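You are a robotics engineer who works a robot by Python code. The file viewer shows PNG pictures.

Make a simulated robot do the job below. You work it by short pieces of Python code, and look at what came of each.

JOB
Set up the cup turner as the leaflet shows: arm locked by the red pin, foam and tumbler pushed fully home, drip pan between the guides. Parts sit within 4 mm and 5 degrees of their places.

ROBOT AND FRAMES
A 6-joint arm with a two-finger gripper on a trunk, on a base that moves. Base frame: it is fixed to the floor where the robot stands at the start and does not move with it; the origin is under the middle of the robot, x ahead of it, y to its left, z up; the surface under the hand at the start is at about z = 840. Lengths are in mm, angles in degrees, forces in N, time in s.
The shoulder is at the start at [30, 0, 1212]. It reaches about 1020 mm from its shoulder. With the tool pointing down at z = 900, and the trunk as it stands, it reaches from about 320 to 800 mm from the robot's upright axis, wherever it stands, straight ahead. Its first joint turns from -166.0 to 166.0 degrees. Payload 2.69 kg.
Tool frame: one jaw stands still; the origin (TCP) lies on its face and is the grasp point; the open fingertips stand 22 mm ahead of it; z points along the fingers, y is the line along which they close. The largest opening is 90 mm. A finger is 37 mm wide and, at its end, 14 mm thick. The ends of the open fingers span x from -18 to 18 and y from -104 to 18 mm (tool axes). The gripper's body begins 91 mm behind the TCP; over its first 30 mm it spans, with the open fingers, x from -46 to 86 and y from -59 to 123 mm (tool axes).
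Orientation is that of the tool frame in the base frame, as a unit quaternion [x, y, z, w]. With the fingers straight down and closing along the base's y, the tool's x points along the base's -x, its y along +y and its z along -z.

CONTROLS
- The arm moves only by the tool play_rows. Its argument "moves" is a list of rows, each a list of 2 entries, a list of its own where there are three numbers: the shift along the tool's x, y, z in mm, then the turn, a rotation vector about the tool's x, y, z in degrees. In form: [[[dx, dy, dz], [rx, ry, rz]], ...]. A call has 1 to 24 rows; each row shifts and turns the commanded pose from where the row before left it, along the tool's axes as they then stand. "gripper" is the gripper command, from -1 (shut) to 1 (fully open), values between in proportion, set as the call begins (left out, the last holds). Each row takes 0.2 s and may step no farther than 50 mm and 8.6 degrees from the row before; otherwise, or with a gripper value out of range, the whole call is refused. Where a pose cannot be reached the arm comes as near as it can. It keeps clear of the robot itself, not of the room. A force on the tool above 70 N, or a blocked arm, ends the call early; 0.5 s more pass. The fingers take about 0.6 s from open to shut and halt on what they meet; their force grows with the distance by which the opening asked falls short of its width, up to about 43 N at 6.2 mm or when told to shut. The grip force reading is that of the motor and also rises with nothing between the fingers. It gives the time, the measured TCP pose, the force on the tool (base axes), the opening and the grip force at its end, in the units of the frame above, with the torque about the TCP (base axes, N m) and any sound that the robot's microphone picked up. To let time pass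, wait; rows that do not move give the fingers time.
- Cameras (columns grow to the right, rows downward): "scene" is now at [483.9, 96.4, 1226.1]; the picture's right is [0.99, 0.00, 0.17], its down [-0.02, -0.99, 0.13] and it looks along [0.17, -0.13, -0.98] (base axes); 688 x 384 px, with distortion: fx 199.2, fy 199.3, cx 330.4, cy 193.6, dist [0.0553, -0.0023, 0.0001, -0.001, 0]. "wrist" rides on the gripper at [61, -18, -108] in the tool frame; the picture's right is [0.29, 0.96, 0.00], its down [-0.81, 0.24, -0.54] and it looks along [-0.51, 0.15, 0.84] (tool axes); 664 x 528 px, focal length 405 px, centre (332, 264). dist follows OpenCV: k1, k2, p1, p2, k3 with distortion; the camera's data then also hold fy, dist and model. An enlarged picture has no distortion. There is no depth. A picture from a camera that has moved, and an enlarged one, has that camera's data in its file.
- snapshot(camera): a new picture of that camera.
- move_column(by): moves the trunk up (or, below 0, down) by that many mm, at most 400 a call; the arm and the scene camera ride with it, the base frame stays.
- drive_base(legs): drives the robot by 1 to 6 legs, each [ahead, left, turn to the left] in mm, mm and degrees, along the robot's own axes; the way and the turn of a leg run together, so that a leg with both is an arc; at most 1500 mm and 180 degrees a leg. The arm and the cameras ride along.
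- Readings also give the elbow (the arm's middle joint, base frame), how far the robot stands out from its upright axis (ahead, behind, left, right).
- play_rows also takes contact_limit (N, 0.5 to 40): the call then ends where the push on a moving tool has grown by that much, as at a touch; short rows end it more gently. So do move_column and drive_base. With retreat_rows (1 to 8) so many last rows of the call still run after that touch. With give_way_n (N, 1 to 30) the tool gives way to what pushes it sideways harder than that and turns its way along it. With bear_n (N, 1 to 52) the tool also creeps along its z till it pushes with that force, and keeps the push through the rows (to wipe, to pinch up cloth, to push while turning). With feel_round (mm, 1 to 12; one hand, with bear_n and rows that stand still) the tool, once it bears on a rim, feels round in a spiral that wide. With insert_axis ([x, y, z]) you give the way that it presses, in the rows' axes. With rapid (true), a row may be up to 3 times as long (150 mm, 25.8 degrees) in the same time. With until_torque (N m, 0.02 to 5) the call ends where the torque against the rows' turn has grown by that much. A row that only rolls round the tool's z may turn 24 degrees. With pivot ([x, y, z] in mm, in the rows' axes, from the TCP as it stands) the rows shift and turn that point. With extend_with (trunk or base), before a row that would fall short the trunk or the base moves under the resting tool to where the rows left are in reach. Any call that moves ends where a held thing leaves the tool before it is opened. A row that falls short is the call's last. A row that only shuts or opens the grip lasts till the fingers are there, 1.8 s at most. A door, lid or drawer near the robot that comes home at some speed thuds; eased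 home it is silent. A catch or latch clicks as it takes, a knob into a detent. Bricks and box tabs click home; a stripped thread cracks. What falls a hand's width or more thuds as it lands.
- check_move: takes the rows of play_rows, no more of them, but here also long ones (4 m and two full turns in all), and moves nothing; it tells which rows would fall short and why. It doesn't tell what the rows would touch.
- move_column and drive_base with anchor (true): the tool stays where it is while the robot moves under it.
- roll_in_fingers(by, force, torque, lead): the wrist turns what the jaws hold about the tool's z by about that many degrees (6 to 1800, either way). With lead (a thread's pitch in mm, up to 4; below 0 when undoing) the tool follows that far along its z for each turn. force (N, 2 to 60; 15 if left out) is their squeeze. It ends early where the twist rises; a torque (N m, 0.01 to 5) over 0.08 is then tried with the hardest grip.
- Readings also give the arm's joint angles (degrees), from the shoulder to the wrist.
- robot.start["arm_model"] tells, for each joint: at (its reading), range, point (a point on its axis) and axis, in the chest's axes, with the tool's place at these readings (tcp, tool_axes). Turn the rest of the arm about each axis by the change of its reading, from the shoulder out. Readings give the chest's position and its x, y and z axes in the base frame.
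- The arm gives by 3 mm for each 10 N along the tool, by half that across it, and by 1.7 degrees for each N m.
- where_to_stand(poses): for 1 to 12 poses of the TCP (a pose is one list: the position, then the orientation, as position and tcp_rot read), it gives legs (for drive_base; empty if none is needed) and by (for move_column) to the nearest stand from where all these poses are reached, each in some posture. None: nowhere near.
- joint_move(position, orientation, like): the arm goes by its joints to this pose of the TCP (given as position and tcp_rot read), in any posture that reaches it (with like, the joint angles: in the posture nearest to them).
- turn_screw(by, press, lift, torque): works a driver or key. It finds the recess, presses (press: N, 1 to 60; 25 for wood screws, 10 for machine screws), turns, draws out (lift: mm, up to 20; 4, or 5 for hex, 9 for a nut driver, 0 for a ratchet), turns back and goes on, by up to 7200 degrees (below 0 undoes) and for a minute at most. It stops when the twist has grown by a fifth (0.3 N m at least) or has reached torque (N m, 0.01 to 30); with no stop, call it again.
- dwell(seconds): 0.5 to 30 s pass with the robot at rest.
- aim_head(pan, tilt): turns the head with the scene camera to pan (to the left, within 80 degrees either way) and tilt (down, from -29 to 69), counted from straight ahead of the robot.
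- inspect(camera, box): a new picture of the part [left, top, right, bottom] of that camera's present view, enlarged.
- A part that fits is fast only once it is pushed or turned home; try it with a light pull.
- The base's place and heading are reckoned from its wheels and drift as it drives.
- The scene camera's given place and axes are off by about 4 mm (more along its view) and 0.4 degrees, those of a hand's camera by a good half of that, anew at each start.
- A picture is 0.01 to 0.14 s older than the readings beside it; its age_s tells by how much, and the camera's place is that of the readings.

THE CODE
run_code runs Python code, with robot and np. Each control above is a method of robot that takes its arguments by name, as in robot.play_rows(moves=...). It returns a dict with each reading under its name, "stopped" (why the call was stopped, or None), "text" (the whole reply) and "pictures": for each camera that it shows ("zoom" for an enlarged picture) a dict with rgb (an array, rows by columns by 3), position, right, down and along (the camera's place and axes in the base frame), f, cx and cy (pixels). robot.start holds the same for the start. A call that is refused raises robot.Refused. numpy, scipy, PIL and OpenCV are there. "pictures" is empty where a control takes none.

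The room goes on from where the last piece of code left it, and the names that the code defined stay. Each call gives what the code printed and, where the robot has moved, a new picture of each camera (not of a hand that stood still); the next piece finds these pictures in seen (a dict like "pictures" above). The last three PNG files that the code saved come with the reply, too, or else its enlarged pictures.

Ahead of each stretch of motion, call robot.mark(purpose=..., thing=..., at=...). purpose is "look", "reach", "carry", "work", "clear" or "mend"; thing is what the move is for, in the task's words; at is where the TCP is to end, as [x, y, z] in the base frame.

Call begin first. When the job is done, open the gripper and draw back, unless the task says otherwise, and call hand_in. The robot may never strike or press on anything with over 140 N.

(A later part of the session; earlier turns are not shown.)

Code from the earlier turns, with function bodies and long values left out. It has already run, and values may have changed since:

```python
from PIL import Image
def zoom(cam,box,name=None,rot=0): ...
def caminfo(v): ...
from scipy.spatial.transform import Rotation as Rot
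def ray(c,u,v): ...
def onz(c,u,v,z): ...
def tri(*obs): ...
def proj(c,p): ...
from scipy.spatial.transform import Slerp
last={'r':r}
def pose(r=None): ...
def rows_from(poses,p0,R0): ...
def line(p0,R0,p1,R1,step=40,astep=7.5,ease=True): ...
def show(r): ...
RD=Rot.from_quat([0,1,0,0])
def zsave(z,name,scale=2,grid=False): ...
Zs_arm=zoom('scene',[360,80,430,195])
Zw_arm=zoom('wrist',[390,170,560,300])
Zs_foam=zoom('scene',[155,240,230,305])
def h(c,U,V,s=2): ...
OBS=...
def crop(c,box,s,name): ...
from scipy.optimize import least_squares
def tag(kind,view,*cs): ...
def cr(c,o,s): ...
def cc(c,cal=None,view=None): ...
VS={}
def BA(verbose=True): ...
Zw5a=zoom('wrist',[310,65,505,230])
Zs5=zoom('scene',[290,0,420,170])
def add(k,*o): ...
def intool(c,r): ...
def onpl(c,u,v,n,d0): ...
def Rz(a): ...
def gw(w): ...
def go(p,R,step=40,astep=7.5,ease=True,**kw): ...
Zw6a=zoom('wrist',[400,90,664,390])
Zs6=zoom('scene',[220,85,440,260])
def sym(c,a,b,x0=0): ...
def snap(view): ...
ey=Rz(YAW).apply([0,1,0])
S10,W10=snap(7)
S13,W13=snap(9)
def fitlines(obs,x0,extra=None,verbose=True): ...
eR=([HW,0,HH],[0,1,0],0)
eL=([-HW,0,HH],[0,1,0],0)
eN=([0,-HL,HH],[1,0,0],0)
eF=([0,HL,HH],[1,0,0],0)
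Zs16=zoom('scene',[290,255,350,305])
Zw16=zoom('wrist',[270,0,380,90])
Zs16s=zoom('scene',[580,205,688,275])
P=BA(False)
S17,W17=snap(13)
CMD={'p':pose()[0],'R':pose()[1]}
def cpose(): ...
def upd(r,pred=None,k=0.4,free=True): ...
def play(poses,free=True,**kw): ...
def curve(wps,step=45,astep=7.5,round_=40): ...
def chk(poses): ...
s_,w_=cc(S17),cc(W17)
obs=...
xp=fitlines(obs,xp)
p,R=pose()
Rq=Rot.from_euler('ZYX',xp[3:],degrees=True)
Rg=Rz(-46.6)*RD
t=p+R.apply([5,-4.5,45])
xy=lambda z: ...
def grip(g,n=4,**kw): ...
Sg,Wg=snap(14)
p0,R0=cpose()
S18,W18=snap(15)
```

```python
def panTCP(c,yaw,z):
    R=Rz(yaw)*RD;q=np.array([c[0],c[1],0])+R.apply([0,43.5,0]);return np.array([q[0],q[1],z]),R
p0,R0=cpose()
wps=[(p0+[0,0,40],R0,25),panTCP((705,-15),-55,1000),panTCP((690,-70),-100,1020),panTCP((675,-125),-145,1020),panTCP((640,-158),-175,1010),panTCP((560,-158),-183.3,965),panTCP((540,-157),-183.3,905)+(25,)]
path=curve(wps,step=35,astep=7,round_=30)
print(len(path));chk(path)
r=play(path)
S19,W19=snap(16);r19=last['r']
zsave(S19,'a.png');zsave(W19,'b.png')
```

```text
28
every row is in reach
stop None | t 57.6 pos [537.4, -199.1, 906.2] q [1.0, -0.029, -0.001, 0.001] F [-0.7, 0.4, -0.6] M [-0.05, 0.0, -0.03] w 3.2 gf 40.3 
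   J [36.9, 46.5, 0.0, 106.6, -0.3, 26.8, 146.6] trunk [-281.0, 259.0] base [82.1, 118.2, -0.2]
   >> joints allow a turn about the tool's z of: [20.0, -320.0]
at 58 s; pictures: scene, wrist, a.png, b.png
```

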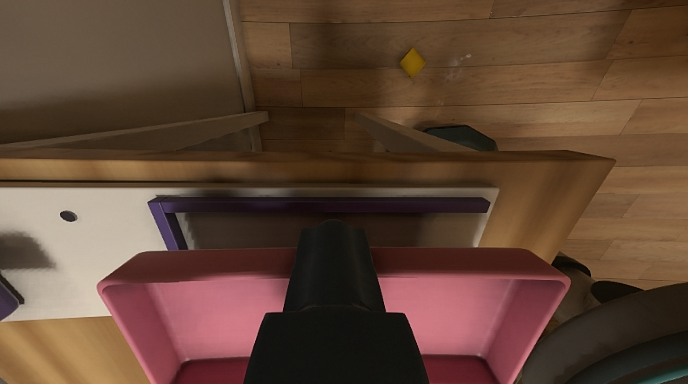

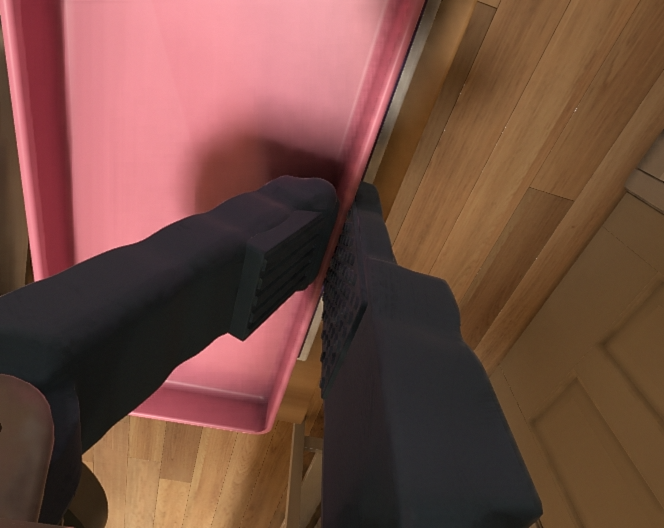

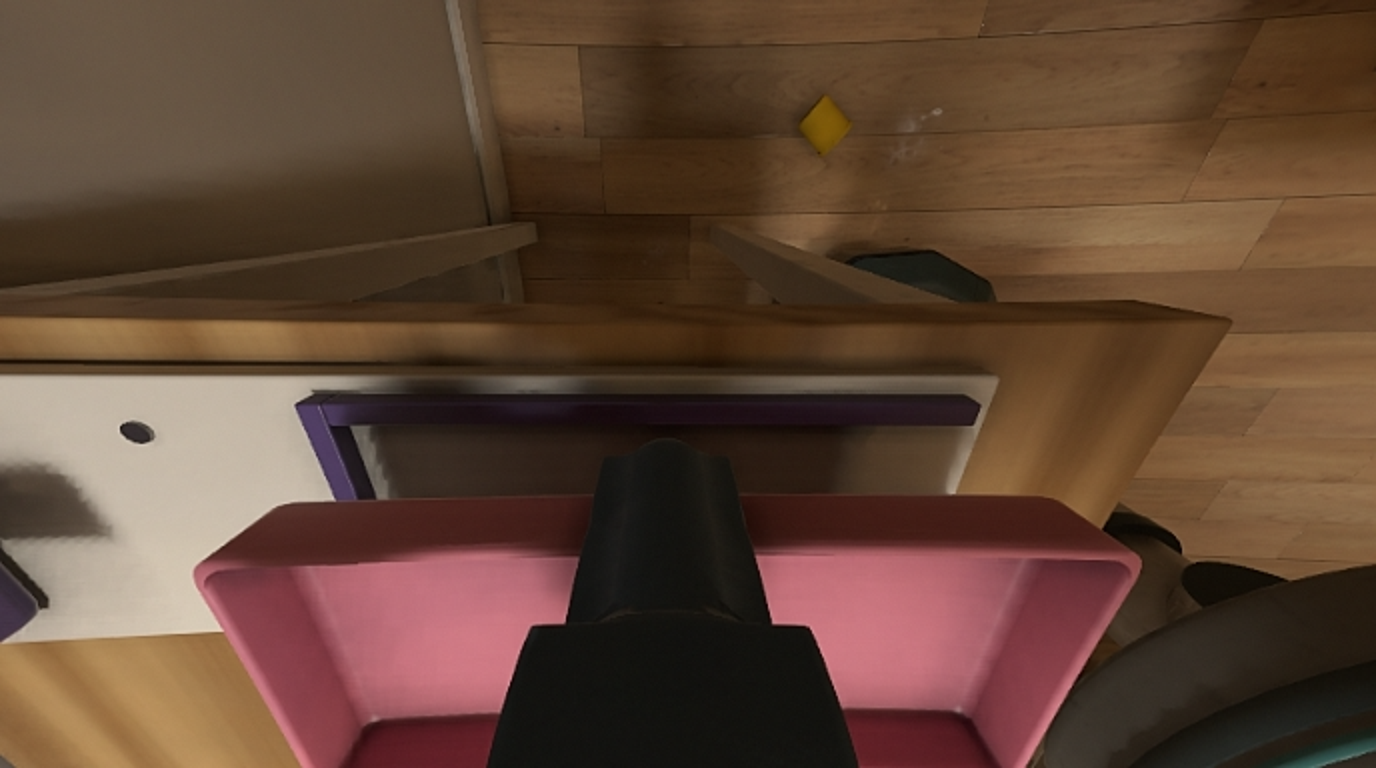

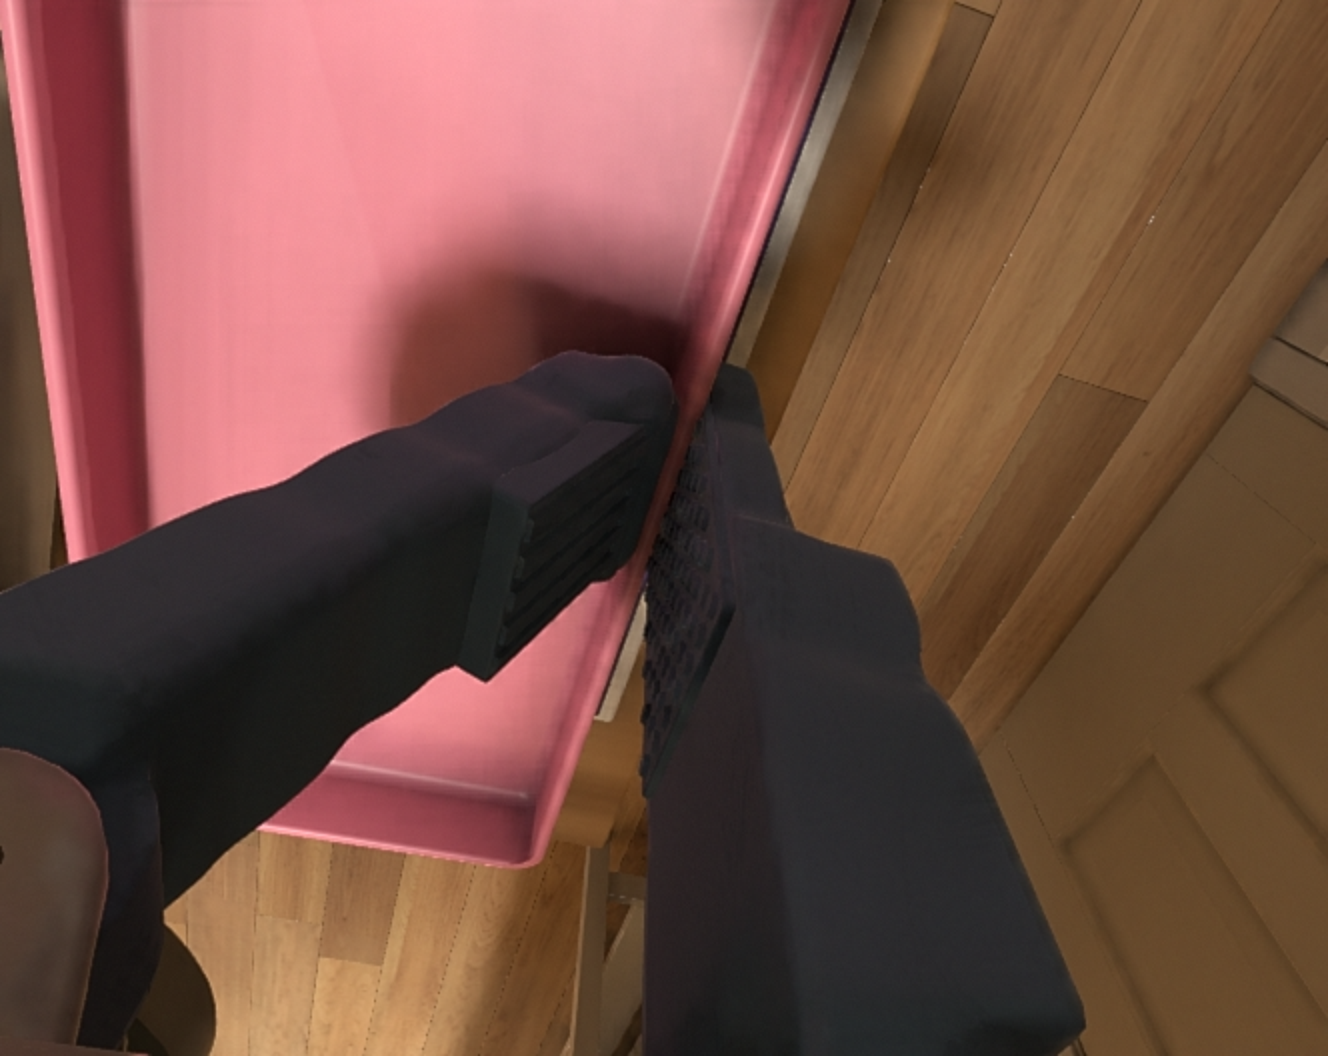

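```python
p,R=pose();print(r['head pan, tilt'])
s_,w_=cc(S19),cc(W19)
T=lambda q:R.inv().apply(q-p)
for n,(U,V,z) in dict(gEoR=(296,405,854.7),gEiR=(329,428,854.7),gRo=(980,403,855),gRi=(973,426,855),plR=(998,377,847.5),scrR=(137,432,848)).items():
    q=onz(s_,U/2,V/2,z);print(n,q,P.get(n),T(q))
q=onz(w_,611/2,720/2,847.5);print('w plR',q,T(q))
for U,V in [(853,3),(762,268),(603,700)]: print('w guide outer',T(onz(w_,U/2,V/2,854.7)))
for n,(U,V,z) in dict(b1=(290,502,23),b2=(1045,497,23),r1=(193,578,4),r2=(1142,568,4)).items(): print(n,T(onz(s_,U/2,V/2,p[2]-z)))
obs=[(h(w_,*q),*eR) for q in [(848,3),(724,360),(545,850)]]+[(h(w_,*q),*eL) for q in [(1,35),(35,300),(69,560)]]+[(h(w_,*q),*eN) for q in [(262,832),(510,867)]]
obs+=[(h(s_,*q),*eN) for q in [(1135,585),(1040,760)]]+[(h(s_,*q),*eF) for q in [(199,592),(302,765)]]
xp=fitlines(obs,[540,-157,883,-93,0,0]);print(T(xp[:3]))
for U,V in [(848,3),(724,360),(545,850),(1,35),(69,560),(262,832),(510,867)]: print('w pan',T(onz(w_,U/2,V/2,p[2]-4)))
```

```text
[0.0, 24.9]
gEoR [ 649.8  -216.06  854.7 ] [ 649.07 -216.82  854.54] [113.29  10.31  51.3 ]
gEiR [ 643.61 -207.45  854.7 ] [ 641.66 -209.31  854.73] [106.61   2.07  51.3 ]
gRo [ 440.43 -204.69  855.  ] [ 437.48 -204.03  855.19] [-96.38  11.09  51.41]
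gRi [ 440.34 -196.5   855.  ] None [-96.94   2.92  51.39]
plR [ 431.29 -209.57  847.5 ] [ 427.52 -208.67  847.43] [-105.21   16.48   58.94]
scrR [ 707.92 -206.31  848.  ] [ 706.6  -206.54  847.97] [170.77  -2.8   57.86]
w plR [ 432.01 -209.92  847.5 ] [-104.48   16.79   58.94]
w guide outer [71.86 11.01 51.38]
w guide outer [27.83 11.83 51.47]
w guide outer [-90.57  11.31  51.7 ]
b1 [96.57 -2.72 22.81]
b2 [-95.98  -1.    23.18]
r1 [101.27  -6.23   3.79]
r2 [-99.46  -3.12   4.19]
fit [ 536.49 -155.58  885.28  -92.97    2.64    1.78] res [-0.17 -0.7  -0.31  0.07  0.43  0.86  0.75  0.4  -0.25 -0.28  0.26 -0.81]
[ -3.39 -43.43  20.84]
w pan [68.74  1.68  3.87]
w pan [24.64  2.18  3.96]
w pan [-90.84   1.66   4.18]
w pan [ 37.6  -90.33   3.74]
w pan [-39.06 -89.37   3.89]
w pan [-102.14  -56.68    4.08]
w pan [-98.86  -4.39   4.18]
at 58 s; pictures: none, as the robot has not moved
```

```python
def Rx(a): return Rot.from_euler('x',a,degrees=True)
def Ry(a): return Rot.from_euler('y',a,degrees=True)
def at(Q,R,q): return np.array(Q,float)-R.apply(q),R
pc,Rc0=cpose();Q0=pc+Rc0.apply([0,0,23]);dz=pc[2]-p[2]
def Qp(dx,dy,z,th):
    q=Q0+Rc0.apply([dx,dy,0]);return at([q[0],q[1],z+dz],Rc0*Rx(th),[0,0,23])
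r=play([Qp(.5,.7,879,-2),Qp(1,1.4,873,-4),Qp(1.5,1.8,868,-6),Qp(1.5,1.8,863,-6),Qp(1.5,1.6,859,-6),Qp(3,0.5,857.5,-6),Qp(4,-0.3,856.5,-5.5),Qp(4,-0.3,855.5,-5),Qp(4,-0.3,854.7,-4.6),Qp(4,-0.3,854,-4.6),Qp(4,-0.3,853.3,-4.6)],contact_limit=3.5,free=False)
S20,W20=snap(17)
zsave(S20,'a.png');zsave(W20,'b.png')
```

```text
stop stopped in row 8: the force on the tool changed by as much as was asked; the commanded pose now lies on the row's line, as far along as the tool got | t 59.8 pos [539.9, -198.5, 879.6] q [0.998, -0.028, -0.001, 0.047] F [0.4, -0.1, -1.3] M [-0.02, 0.01, 0.03] w 3.2 gf 39.9 
   J [34.7, 49.1, 0.0, 107.8, -13.1, 20.6, 160.8] trunk [-281.0, 259.0] base [82.1, 118.2, -0.2]
   >> joints allow a turn about the tool's z of: [10.0, -330.0]
   >> stopped in row 8: the force on the tool changed by as much as was asked; the commanded pose now lies on the row's line, as far along as the tool got
at 60 s; pictures: scene, wrist, a.png, b.png
```

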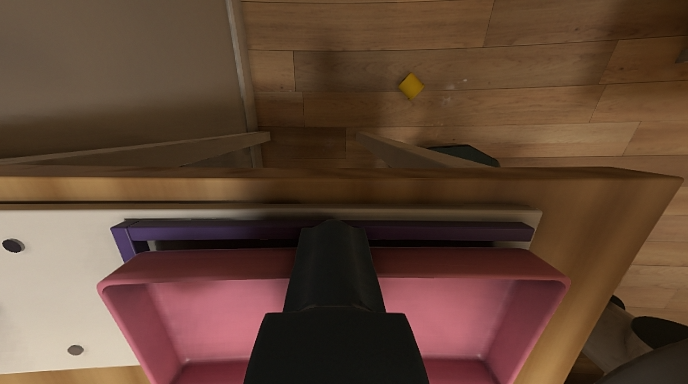

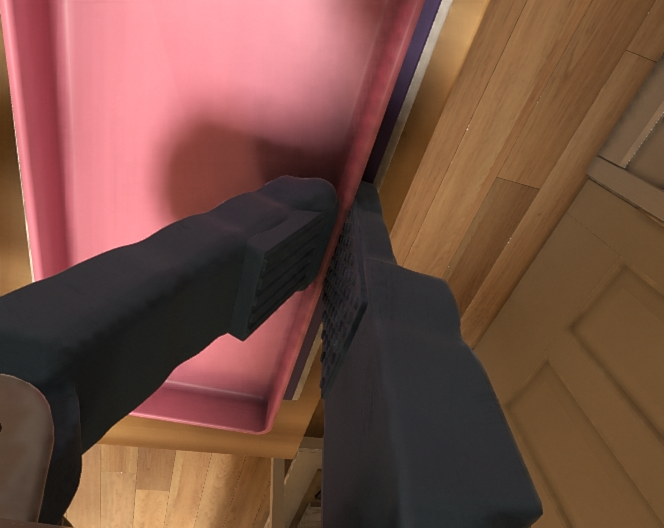

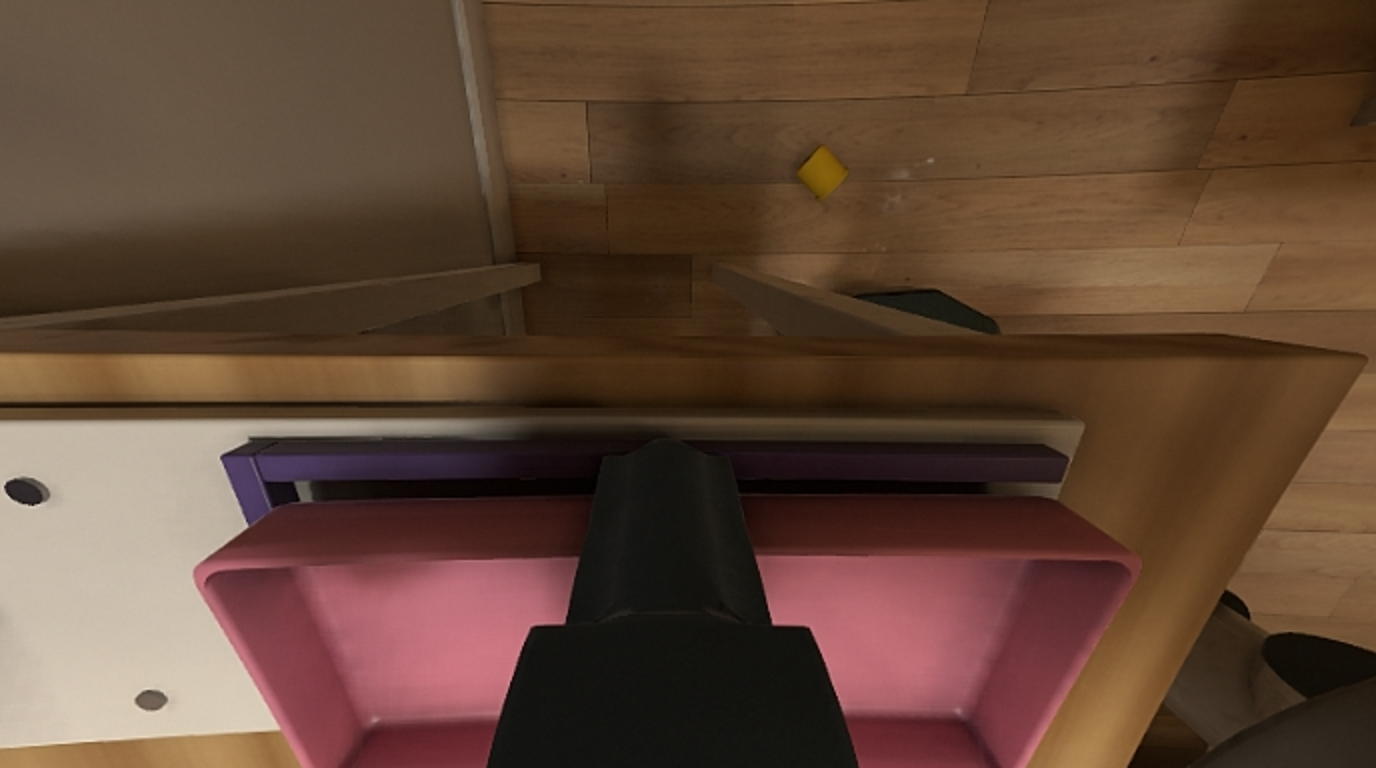

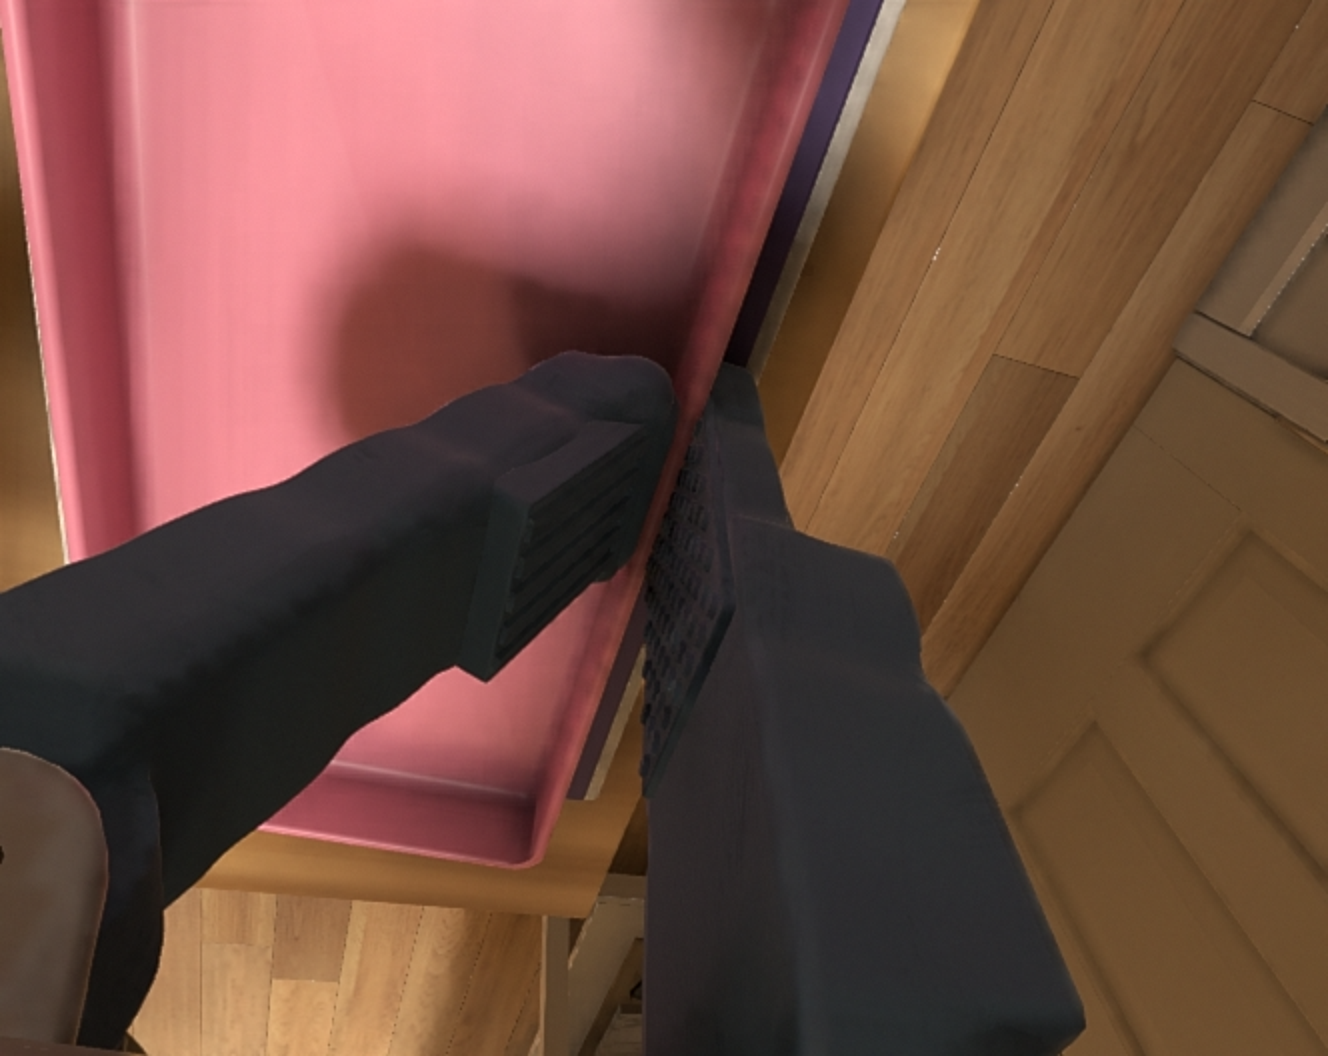

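```python
robot.mark(purpose='clear',thing='drip pan',at=[560,-190,1020])
r=grip(gw(15),3)
p0,R0=cpose()
path=curve([(p0+[0,-3,30],R0,15),([555,-185,1030],Rz(-178)*RD)],step=40,round_=10)
r=play(path)
S21,W21=snap(18);r21=last['r']
zsave(S21,'a.png');zsave(W21,'b.png')
```

```text
stop None | t 61.0 pos [540.9, -199.5, 880.2] q [0.998, -0.029, -0.001, 0.047] F [-1.1, -1.2, 0.4] M [-0.02, 0.01, 0.0] w 14.9 gf 0.1 
   J [34.6, 49.2, 0.0, 107.6, -13.1, 20.8, 160.8] trunk [-281.0, 259.0] base [82.1, 118.2, -0.2]
   >> mean force: [-0.83, -0.87, 0.48]
   >> joints allow a turn about the tool's z of: [10.0, -330.0]
stop None | t 63.0 pos [558.9, -185.8, 1029.4] q [1.0, 0.017, -0.002, 0.002] F [-0.3, -0.4, 0.0] M [-0.02, -0.01, 0.0] w 14.9 gf 0.0 
   J [34.2, 33.8, 0.0, 105.1, -0.4, 40.9, 144.0] trunk [-281.0, 259.0] base [82.1, 118.2, -0.2]
   >> joints allow a turn about the tool's z of: [20.0, -310.0]
at 63 s; pictures: scene, wrist, a.png, b.png
```

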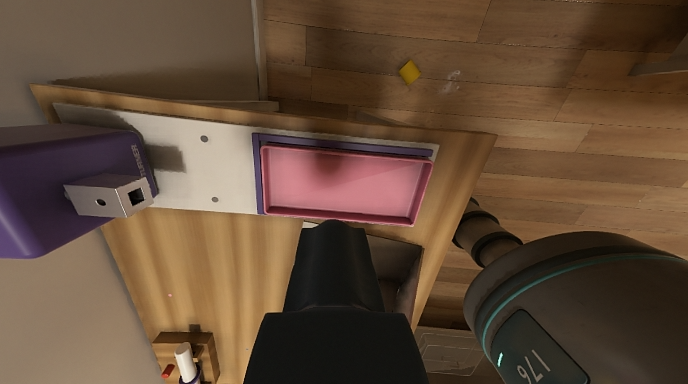

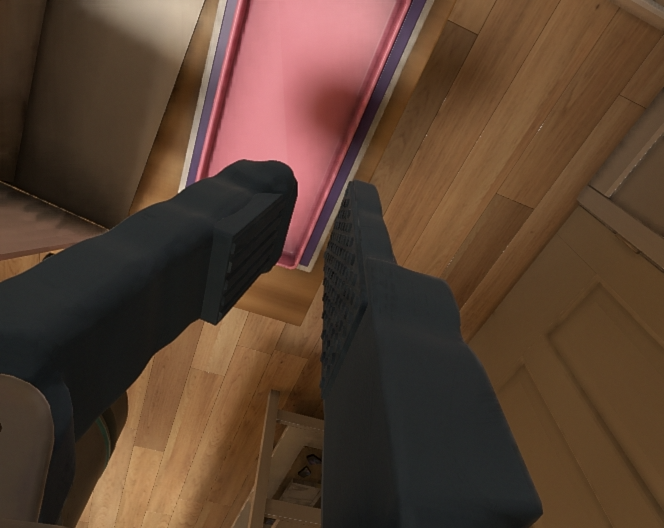

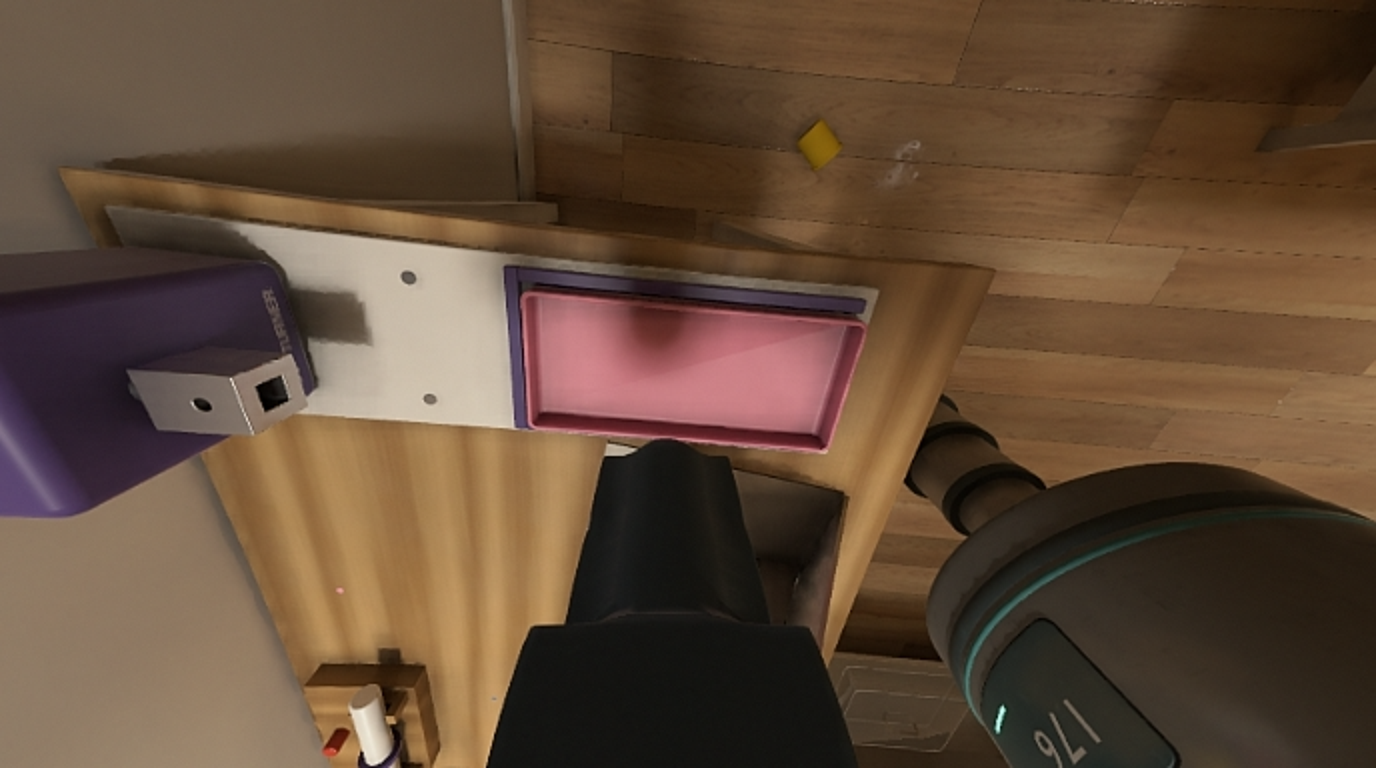

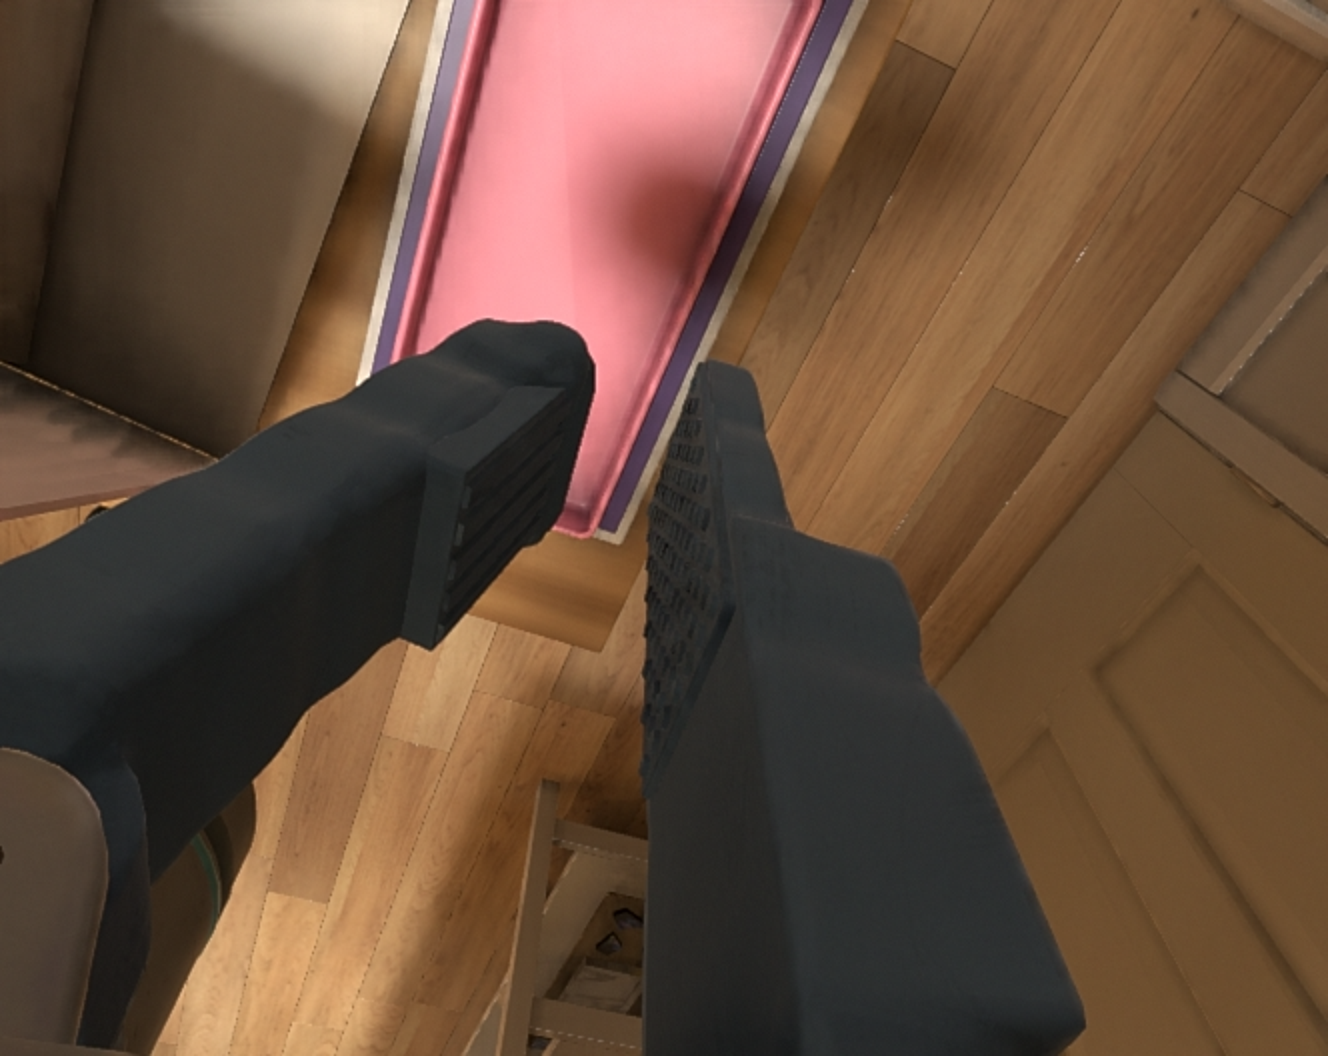

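```python
s_,w_=cc(S21),cc(W21)
for n,q in dict(a=(523,296),b=(531,427),c=(825,449),d=(863,326)).items(): print(n,onz(s_,q[0]/2,q[1]/2,867))
for n,q in dict(gEoR=(504,266),gRo=(866,303),scrL=(430,399),scrR=(408.5,277.5)).items(): print(n,onz(s_,q[0]/2,q[1]/2,P[n][2]),P[n])
for n,q,z in [('panL',(474,2),866),('panL',(392,358),866),('panR',(825,2),866),('panR',(600,525),866),('gL',(453,2),854.7),('gL',(373,368),854.7),('gR',(853,2),854.7),('gR',(615,531),854.7)]:
    t=onz(w_,q[0]/2,q[1]/2,z);print(n,t,(t-[543.1,-157.1,0])@ey)
Zs21=zoom('scene',[55,160,165,230]);tag('s',18,Zs21);zsave(Zs21,'a.png')
Zs21f=zoom('scene',[385,52,435,92]);tag('s',18,Zs21f);zsave(Zs21f,'b.png')
Zs21p=zoom('scene',[245,120,445,235]);tag('s',18,Zs21p);zsave(Zs21p,'c.png')
```

```text
a [ 637.35 -201.94  867.  ]
b [ 641.81 -117.3   867.  ]
c [ 448.56 -107.16  867.  ]
d [ 444.43 -191.12  867.  ]
gEoR [ 650.13 -215.6   854.54] [ 649.07 -216.82  854.54]
gRo [ 440.05 -201.64  855.19] [ 437.48 -204.03  855.19]
scrL [ 712.86 -125.79  848.2 ] [ 711.39 -126.65  848.2 ]
scrR [ 708.24 -205.37  847.97] [ 706.6  -206.54  847.97]
panL [ 602.72 -115.32  866.  ] 45.14515536463252
panL [ 490.51 -109.15  866.  ] 44.841643690892916
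panR [ 634.23 -208.28  866.  ] -45.85298890592056
panR [ 447.11 -197.38  866.  ] -45.73837525463184
gL [ 600.07 -107.46  854.7 ] 52.833936763857864
gL [ 479.05 -100.81  854.7 ] 52.50748649236169
gR [ 637.48 -217.84  854.7 ] -55.203195798637765
gR [ 439.07 -205.46  854.7 ] -54.266630780468105
5.67 times; it has an f, cx and cy of its own (382, 688, 3)
9.92 times; it has an f, cx and cy of its own (382, 688, 3)
3.34 times; it has an f, cx and cy of its own (382, 688, 3)
at 63 s; pictures: a.png, b.png, c.png
```

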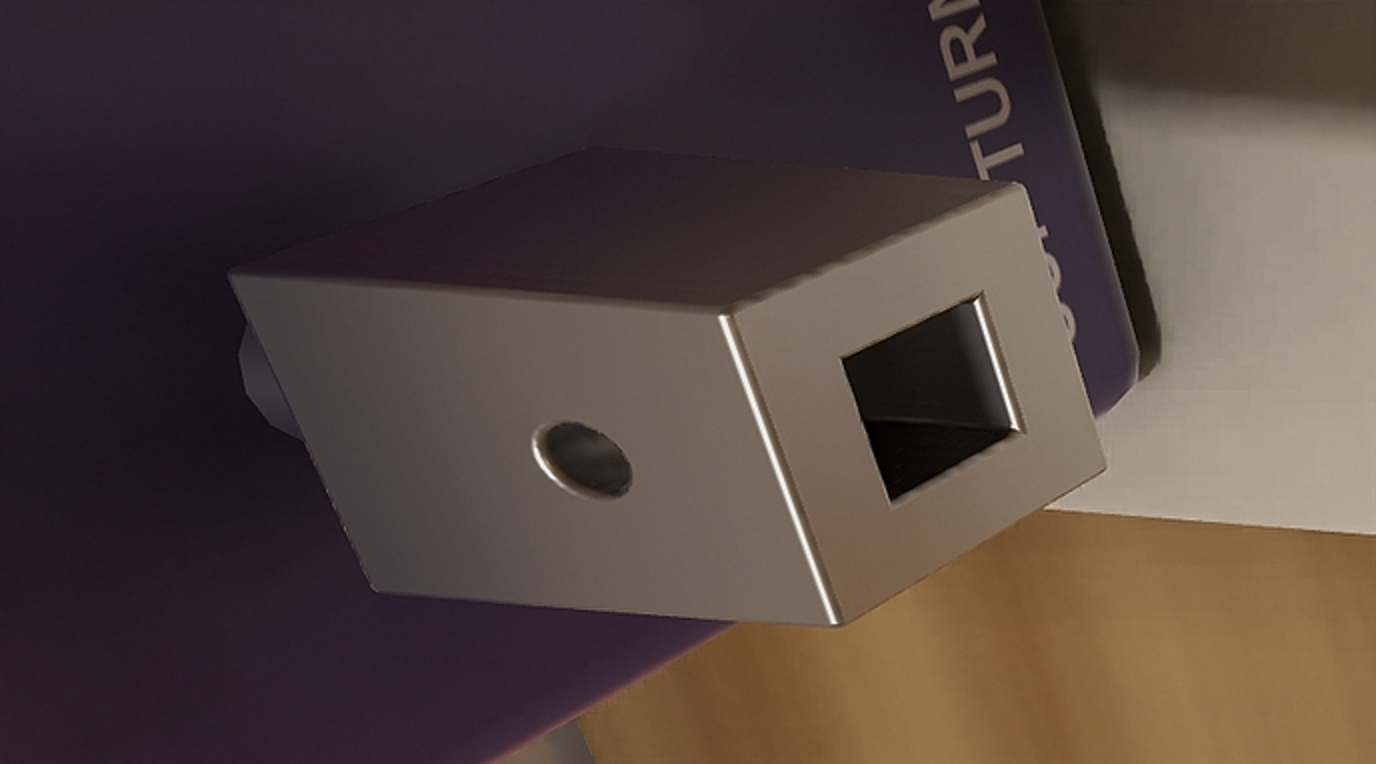

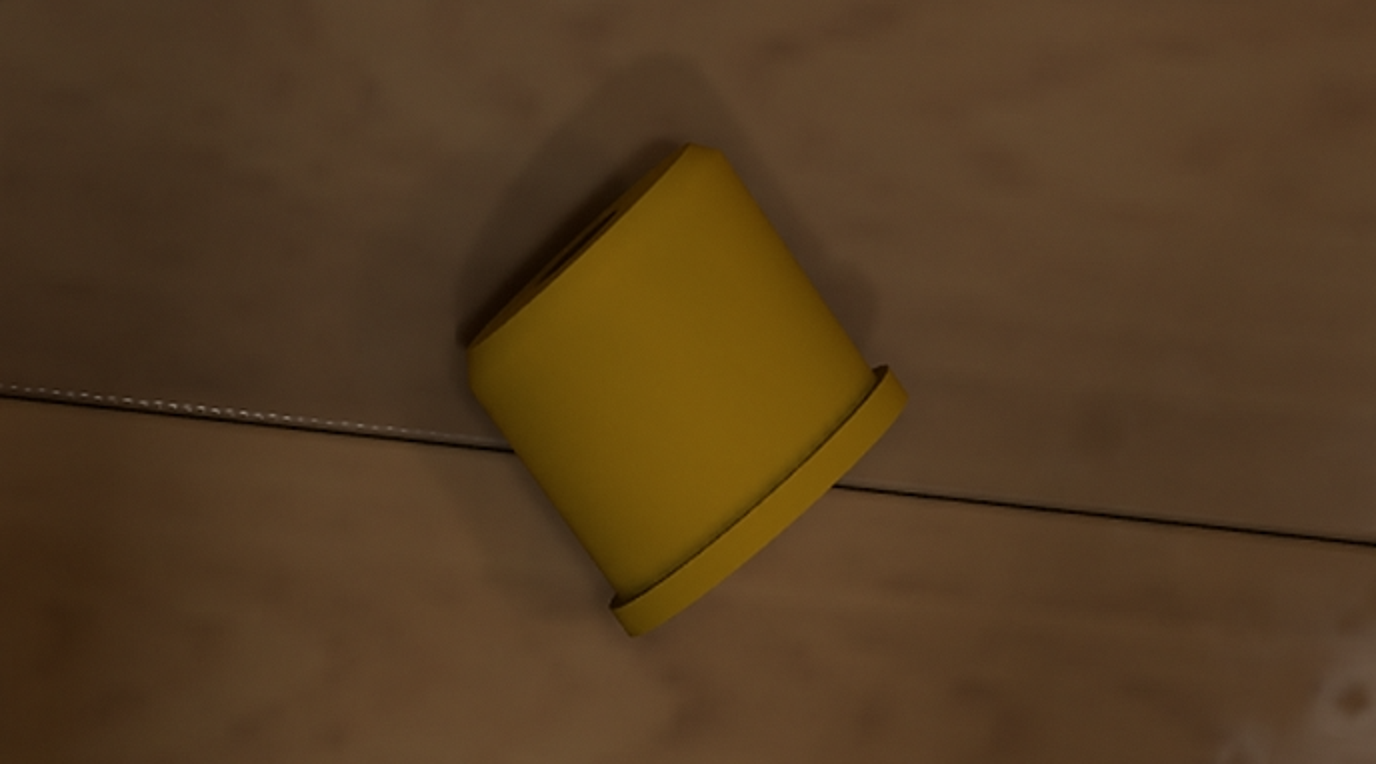

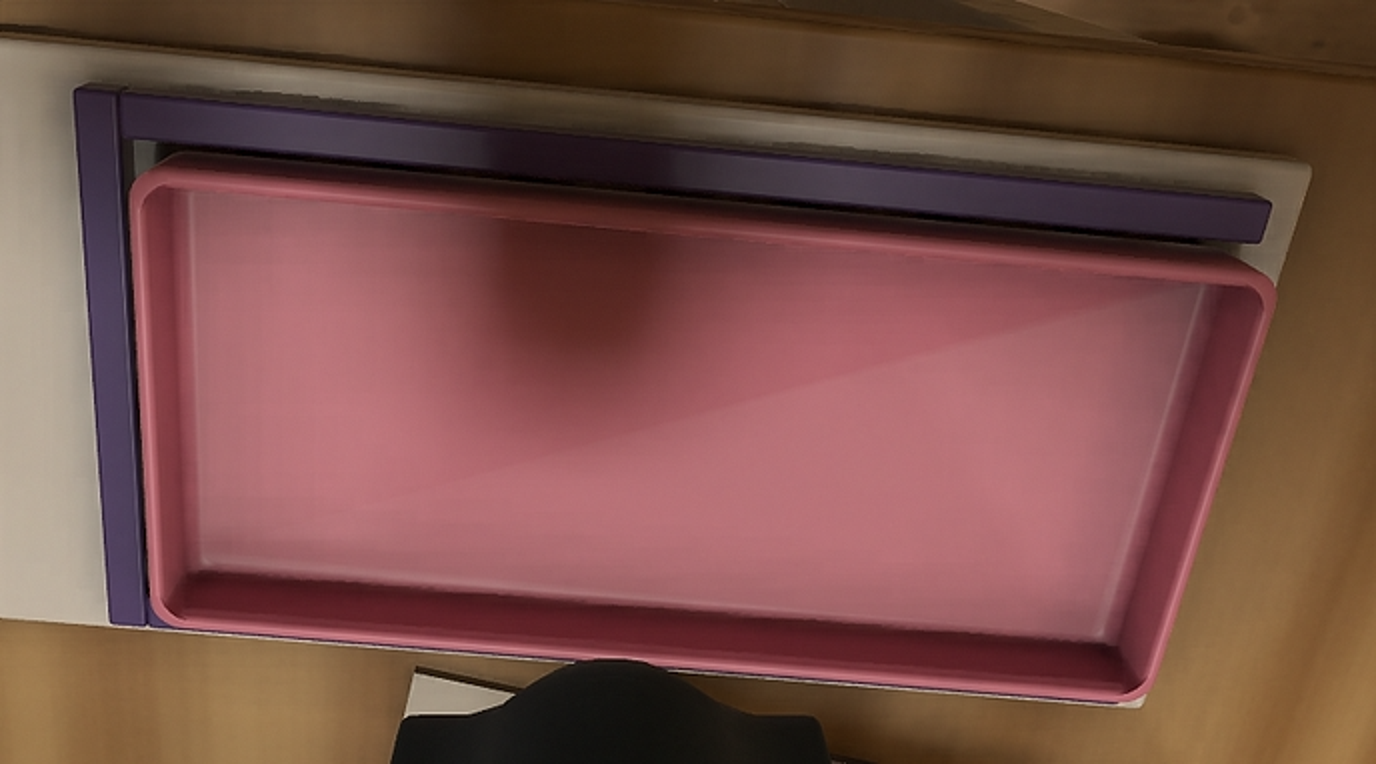

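```python
add('sTRF',h(Zs21,724,311));add('sTLF',h(Zs21,838,629));add('sBRF',h(Zs21,1023,182));add('sBLF',h(Zs21,1107,469));add('sTRB',h(Zs21,226,271));add('sTLB',h(Zs21,372,592));add('sockhole',h(Zs21,581,460))
add('scrL',h(S21,430,399));add('scrR',h(S21,408.5,277.5));add('gEoR',h(Zs21p,73,89));add('gRo',h(Zs21p,1272,203));add('plR',h(Zs21p,1312,166));add('tFR',h(S21,996,268),h(W21,601,652));add('plR',h(W21,620,544))
add('cr1b',h(S21,425,664))
OBS['hTR']=[h(Zs21,841,358),h(Zs16s,682,393)];OBS['hTL']=[h(Zs21,891,503),h(Zs16s,655,297)];OBS['hBR']=[h(Zs21,982,292),h(Zs16s,559,396)];OBS['hBL']=[h(Zs21,1027,434),h(Zs16s,535,305)]
VS[18]=[1,1,1,.2,.2,.2]
P=BA(False)
for k in ['sockhole','sTLF','sTRF','sBLF','sBRF','sTLB','sTRB','hTR','hTL','hBR','hBL','cr1','pintop','armhole','armtip1','armtip2']: print(k,P[k])
# rod axis from silhouettes
sil=[h(cc(Zw6a),*q) for q in [(600,228),(1120,392),(560,439),(1030,575)]]+[h(cc(Zs6),*q) for q in [(357,5),(412,400),(585,5),(600,400)]]+[h(cc(Zw5a),*q) for q in [(250,194),(1000,489),(200,322),(1000,622)]]+[h(cc(Zs_arm),*q) for q in [(609,170),(576,700),(681,170),(649,700)]]+[h(cc(Zw_arm),*q) for q in [(200,234),(1000,521),(200,384),(1000,654)]]
def rodres(x):
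    a=np.array([x[0],240,x[1]]);d=Rz(x[2]).apply([0,1,0]);o=[]
    for c_,u,v in sil:
        oo,dr=ray(c_,u,v);n=np.cross(dr,d);o.append(abs((a-oo)@n)/np.linalg.norm(n)-x[3])
    return o
s=least_squares(rodres,[805,878,-3.3,10.5]);print('rod',s.x,s.fun)
ra=np.array([s.x[0],240,s.x[1]]);rd=Rz(s.x[2]).apply([0,1,0]);rx=Rz(s.x[2]).apply([1,0,0])
L=lambda q:np.array([(q-ra)@rx,(q-ra)@rd,q[2]-ra[2]])
print('end centre',L(tri(h(cc(Zw6a),487,306),h(cc(W10),1106,900),h(cc(W13),1166,992))[0]))
print('hole',L(P['armhole']),'tip',L(P['armtip1']),L(P['armtip2']),'pin',L(P['pintop']))
print('post',L(tri(h(cc(Zw6a),838,211),h(cc(Zs6),307,186))[0]),L(tri(h(cc(Zw6a),937,243),h(cc(Zs6),289,60))[0]),L(tri(h(cc(Zw6a),657,532),h(cc(Zs6),678,189))[0]))
print('far post',L(tri(h(cc(Zw5a),1000,431),h(cc(Zs_arm),575,227))[0]))
for q in [(642,389),(642,408)]: print('collar',L(onz(cc(Zs5),q[0]/2,q[1]/2,ra[2]+16)))
for q in [(601,397),(684,402)]: print('collar w',L(onz(cc(Zs5),q[0]/2,q[1]/2,ra[2])))
print('shoulder',L(onz(cc(Zs5),668/2,107/2,ra[2]+10.5)))
ft=P['foamtop'];print(ft)
for U,V in [(473,465),(614,465),(543,395),(543,536),(357,465),(731,465)]: print(np.linalg.norm(onz(cc(Zs_foam),U/2,V/2,ft[2])-ft))
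for U,V in [(560,225),(790,545)]:
    o,dr=ray(cc(Zs_foam),U/2,V/2);n=np.cross(dr,[0,0,1]);print('body',abs((ft-o)@n)/np.linalg.norm(n))
for U,V in [(1032,290),(840,102)]: print('flange',np.linalg.norm((onz(cc(Zs_foam),U/2,V/2,838)-ft)[:2]))
print('floor foam',tri(h(cc(Zs16),683,239),h(cc(Zs21f),632,637),h(cc(Zw16),844,78)),tri(h(cc(Zs16),545,388),h(cc(Zs21f),909,396)))
```

```text
cost 134.01502578675377 {'s': array([-0.89,  1.81,  9.63, -0.2 , -0.21, -0.01,  0.3 ]), 'w': array([-0.45, -2.87,  1.73, -0.19,  0.05,  0.11,  0.29])} {0: array([ 0.48, -2.42, -0.39, -0.  , -0.04, -0.2 ]), 1: array([-0.03, -2.95,  0.42,  0.02, -0.02, -0.13]), 2: array([-0.21,  0.23,  0.92,  0.08,  0.04,  0.05]), 3: array([-0.1 ,  0.3 , -0.52,  0.02,  0.  , -0.03]), 7: array([-0.45,  0.61,  0.56, -0.09,  0.06, -0.02]), 11: array([ 0.34, -0.73, -0.09,  0.  ,  0.01,  0.02]), 12: array([ 2.37, -0.16, -0.89,  0.13,  0.04, -0.11]), 18: array([-0.07, -0.2 , -0.27,  0.19,  0.02, -0.09])} sd [0.58 0.6  0.68 0.07 0.06 0.05 0.15 0.57 0.68 0.72 0.07 0.07 0.06 0.16]
sockhole [ 744.4  -168.38  939.53]
sTLF [ 730.56 -153.91  939.6 ]
sTRF [ 728.87 -181.14  939.33]
sBLF [ 730.5  -153.74  912.08]
sBRF [ 728.74 -181.13  912.05]
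sTLB [ 765.63 -156.02  939.45]
sTRB [ 764.   -183.21  939.27]
hTR [ 728.9  -174.12  932.46]
hTL [ 730.61 -160.78  931.68]
hBR [ 729.28 -173.81  918.66]
hBL [ 729.87 -160.64  918.89]
cr1 [777.38 171.53 856.57]
pintop [855.48 236.06 873.41]
armhole [811.33 328.88 883.98]
armtip1 [805.86 341.97 885.3 ]
armtip2 [817.7  341.43 885.2 ]
rod [806.18 877.54  -3.46  10.37] [ 0.16  0.34  0.16  0.04  0.03 -0.06  0.07 -0.03 -0.07 -0.16  0.31 -0.47
 -0.23  0.22  0.09 -0.04  0.25 -0.48  0.26 -0.39]
end centre [  0.65 -94.82  -0.64]
hole [-0.23 89.03  6.44] tip [ -6.48 101.77   7.76] [  5.37 101.94   7.66] pin [49.45 -0.95 -4.13]
post [-18.96 -66.08  -0.55] [-18.93 -54.38  -1.41] [ 18.98 -66.07  -0.66]
far post [-17.95  56.    -7.25]
collar [-1.63 -9.75 16.  ]
collar [ -1.08 -15.92  16.  ]
collar w [-16.04 -12.7    0.  ]
collar w [ 15.59 -12.55   0.  ]
shoulder [-0.17 73.81 10.5 ]
[427.64 -15.28 912.59]
10.942255916218427
10.827056238091597
10.881537962846993
10.820455223696232
28.862202733207727
28.877886879150505
body 32.84078345440464
body 32.01768783030511
flange 35.85144792334756
flange 35.91274305727851
floor foam (array([ 212.55, -317.32,   34.71]), [0.6, 2.6, 2.5]) (array([ 164.36, -365.02,   53.35]), [1.2, 1.2])
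at 63 s; pictures: none, as the robot has not moved
```

```python
Rr=Rz(86.55)*RD*Ry(-14)
G=ra+rd*(-89.8)
tg,_=at(G,Rr,[0,-12.5,6])
pre=tg-Rr.apply([0,0,42])+Rr.apply([0,2,0])
print(tg,pre)
robot.mark(purpose='mend',thing='arm, to hook the fallen foam',at=list(tg))
path=curve([([690,-170,1050],Rz(-150)*RD),([730,-100,1050],Rz(-80)*RD),([760,0,1030],Rz(-10)*RD),([785,115,985],Rz(65)*RD*Ry(-10)),(pre,Rr,25)],step=45,astep=8.2)
print(len(path));chk(path)
r=play(path,gripper=gw(36))
S22,W22=snap(19);r22=last['r']
zsave(S22,'a.png');zsave(W22,'b.png')
```

```text
[788.19 149.67 883.36] [785.58 139.65 924.12]
34
every row is in reach
stop None | t 70.8 pos [785.5, 140.6, 925.8] q [-0.681, 0.723, 0.081, 0.088] F [0.6, -0.7, -0.3] M [-0.01, -0.01, 0.02] w 36.1 gf 0.1 
   J [3.0, 58.3, 0.0, 75.7, 19.1, 47.0, -102.7] trunk [-281.0, 259.0] base [82.1, 118.2, -0.2]
   >> joints allow a turn about the tool's z of: [270.0, -70.0]
at 71 s; pictures: scene, wrist, a.png, b.png
```

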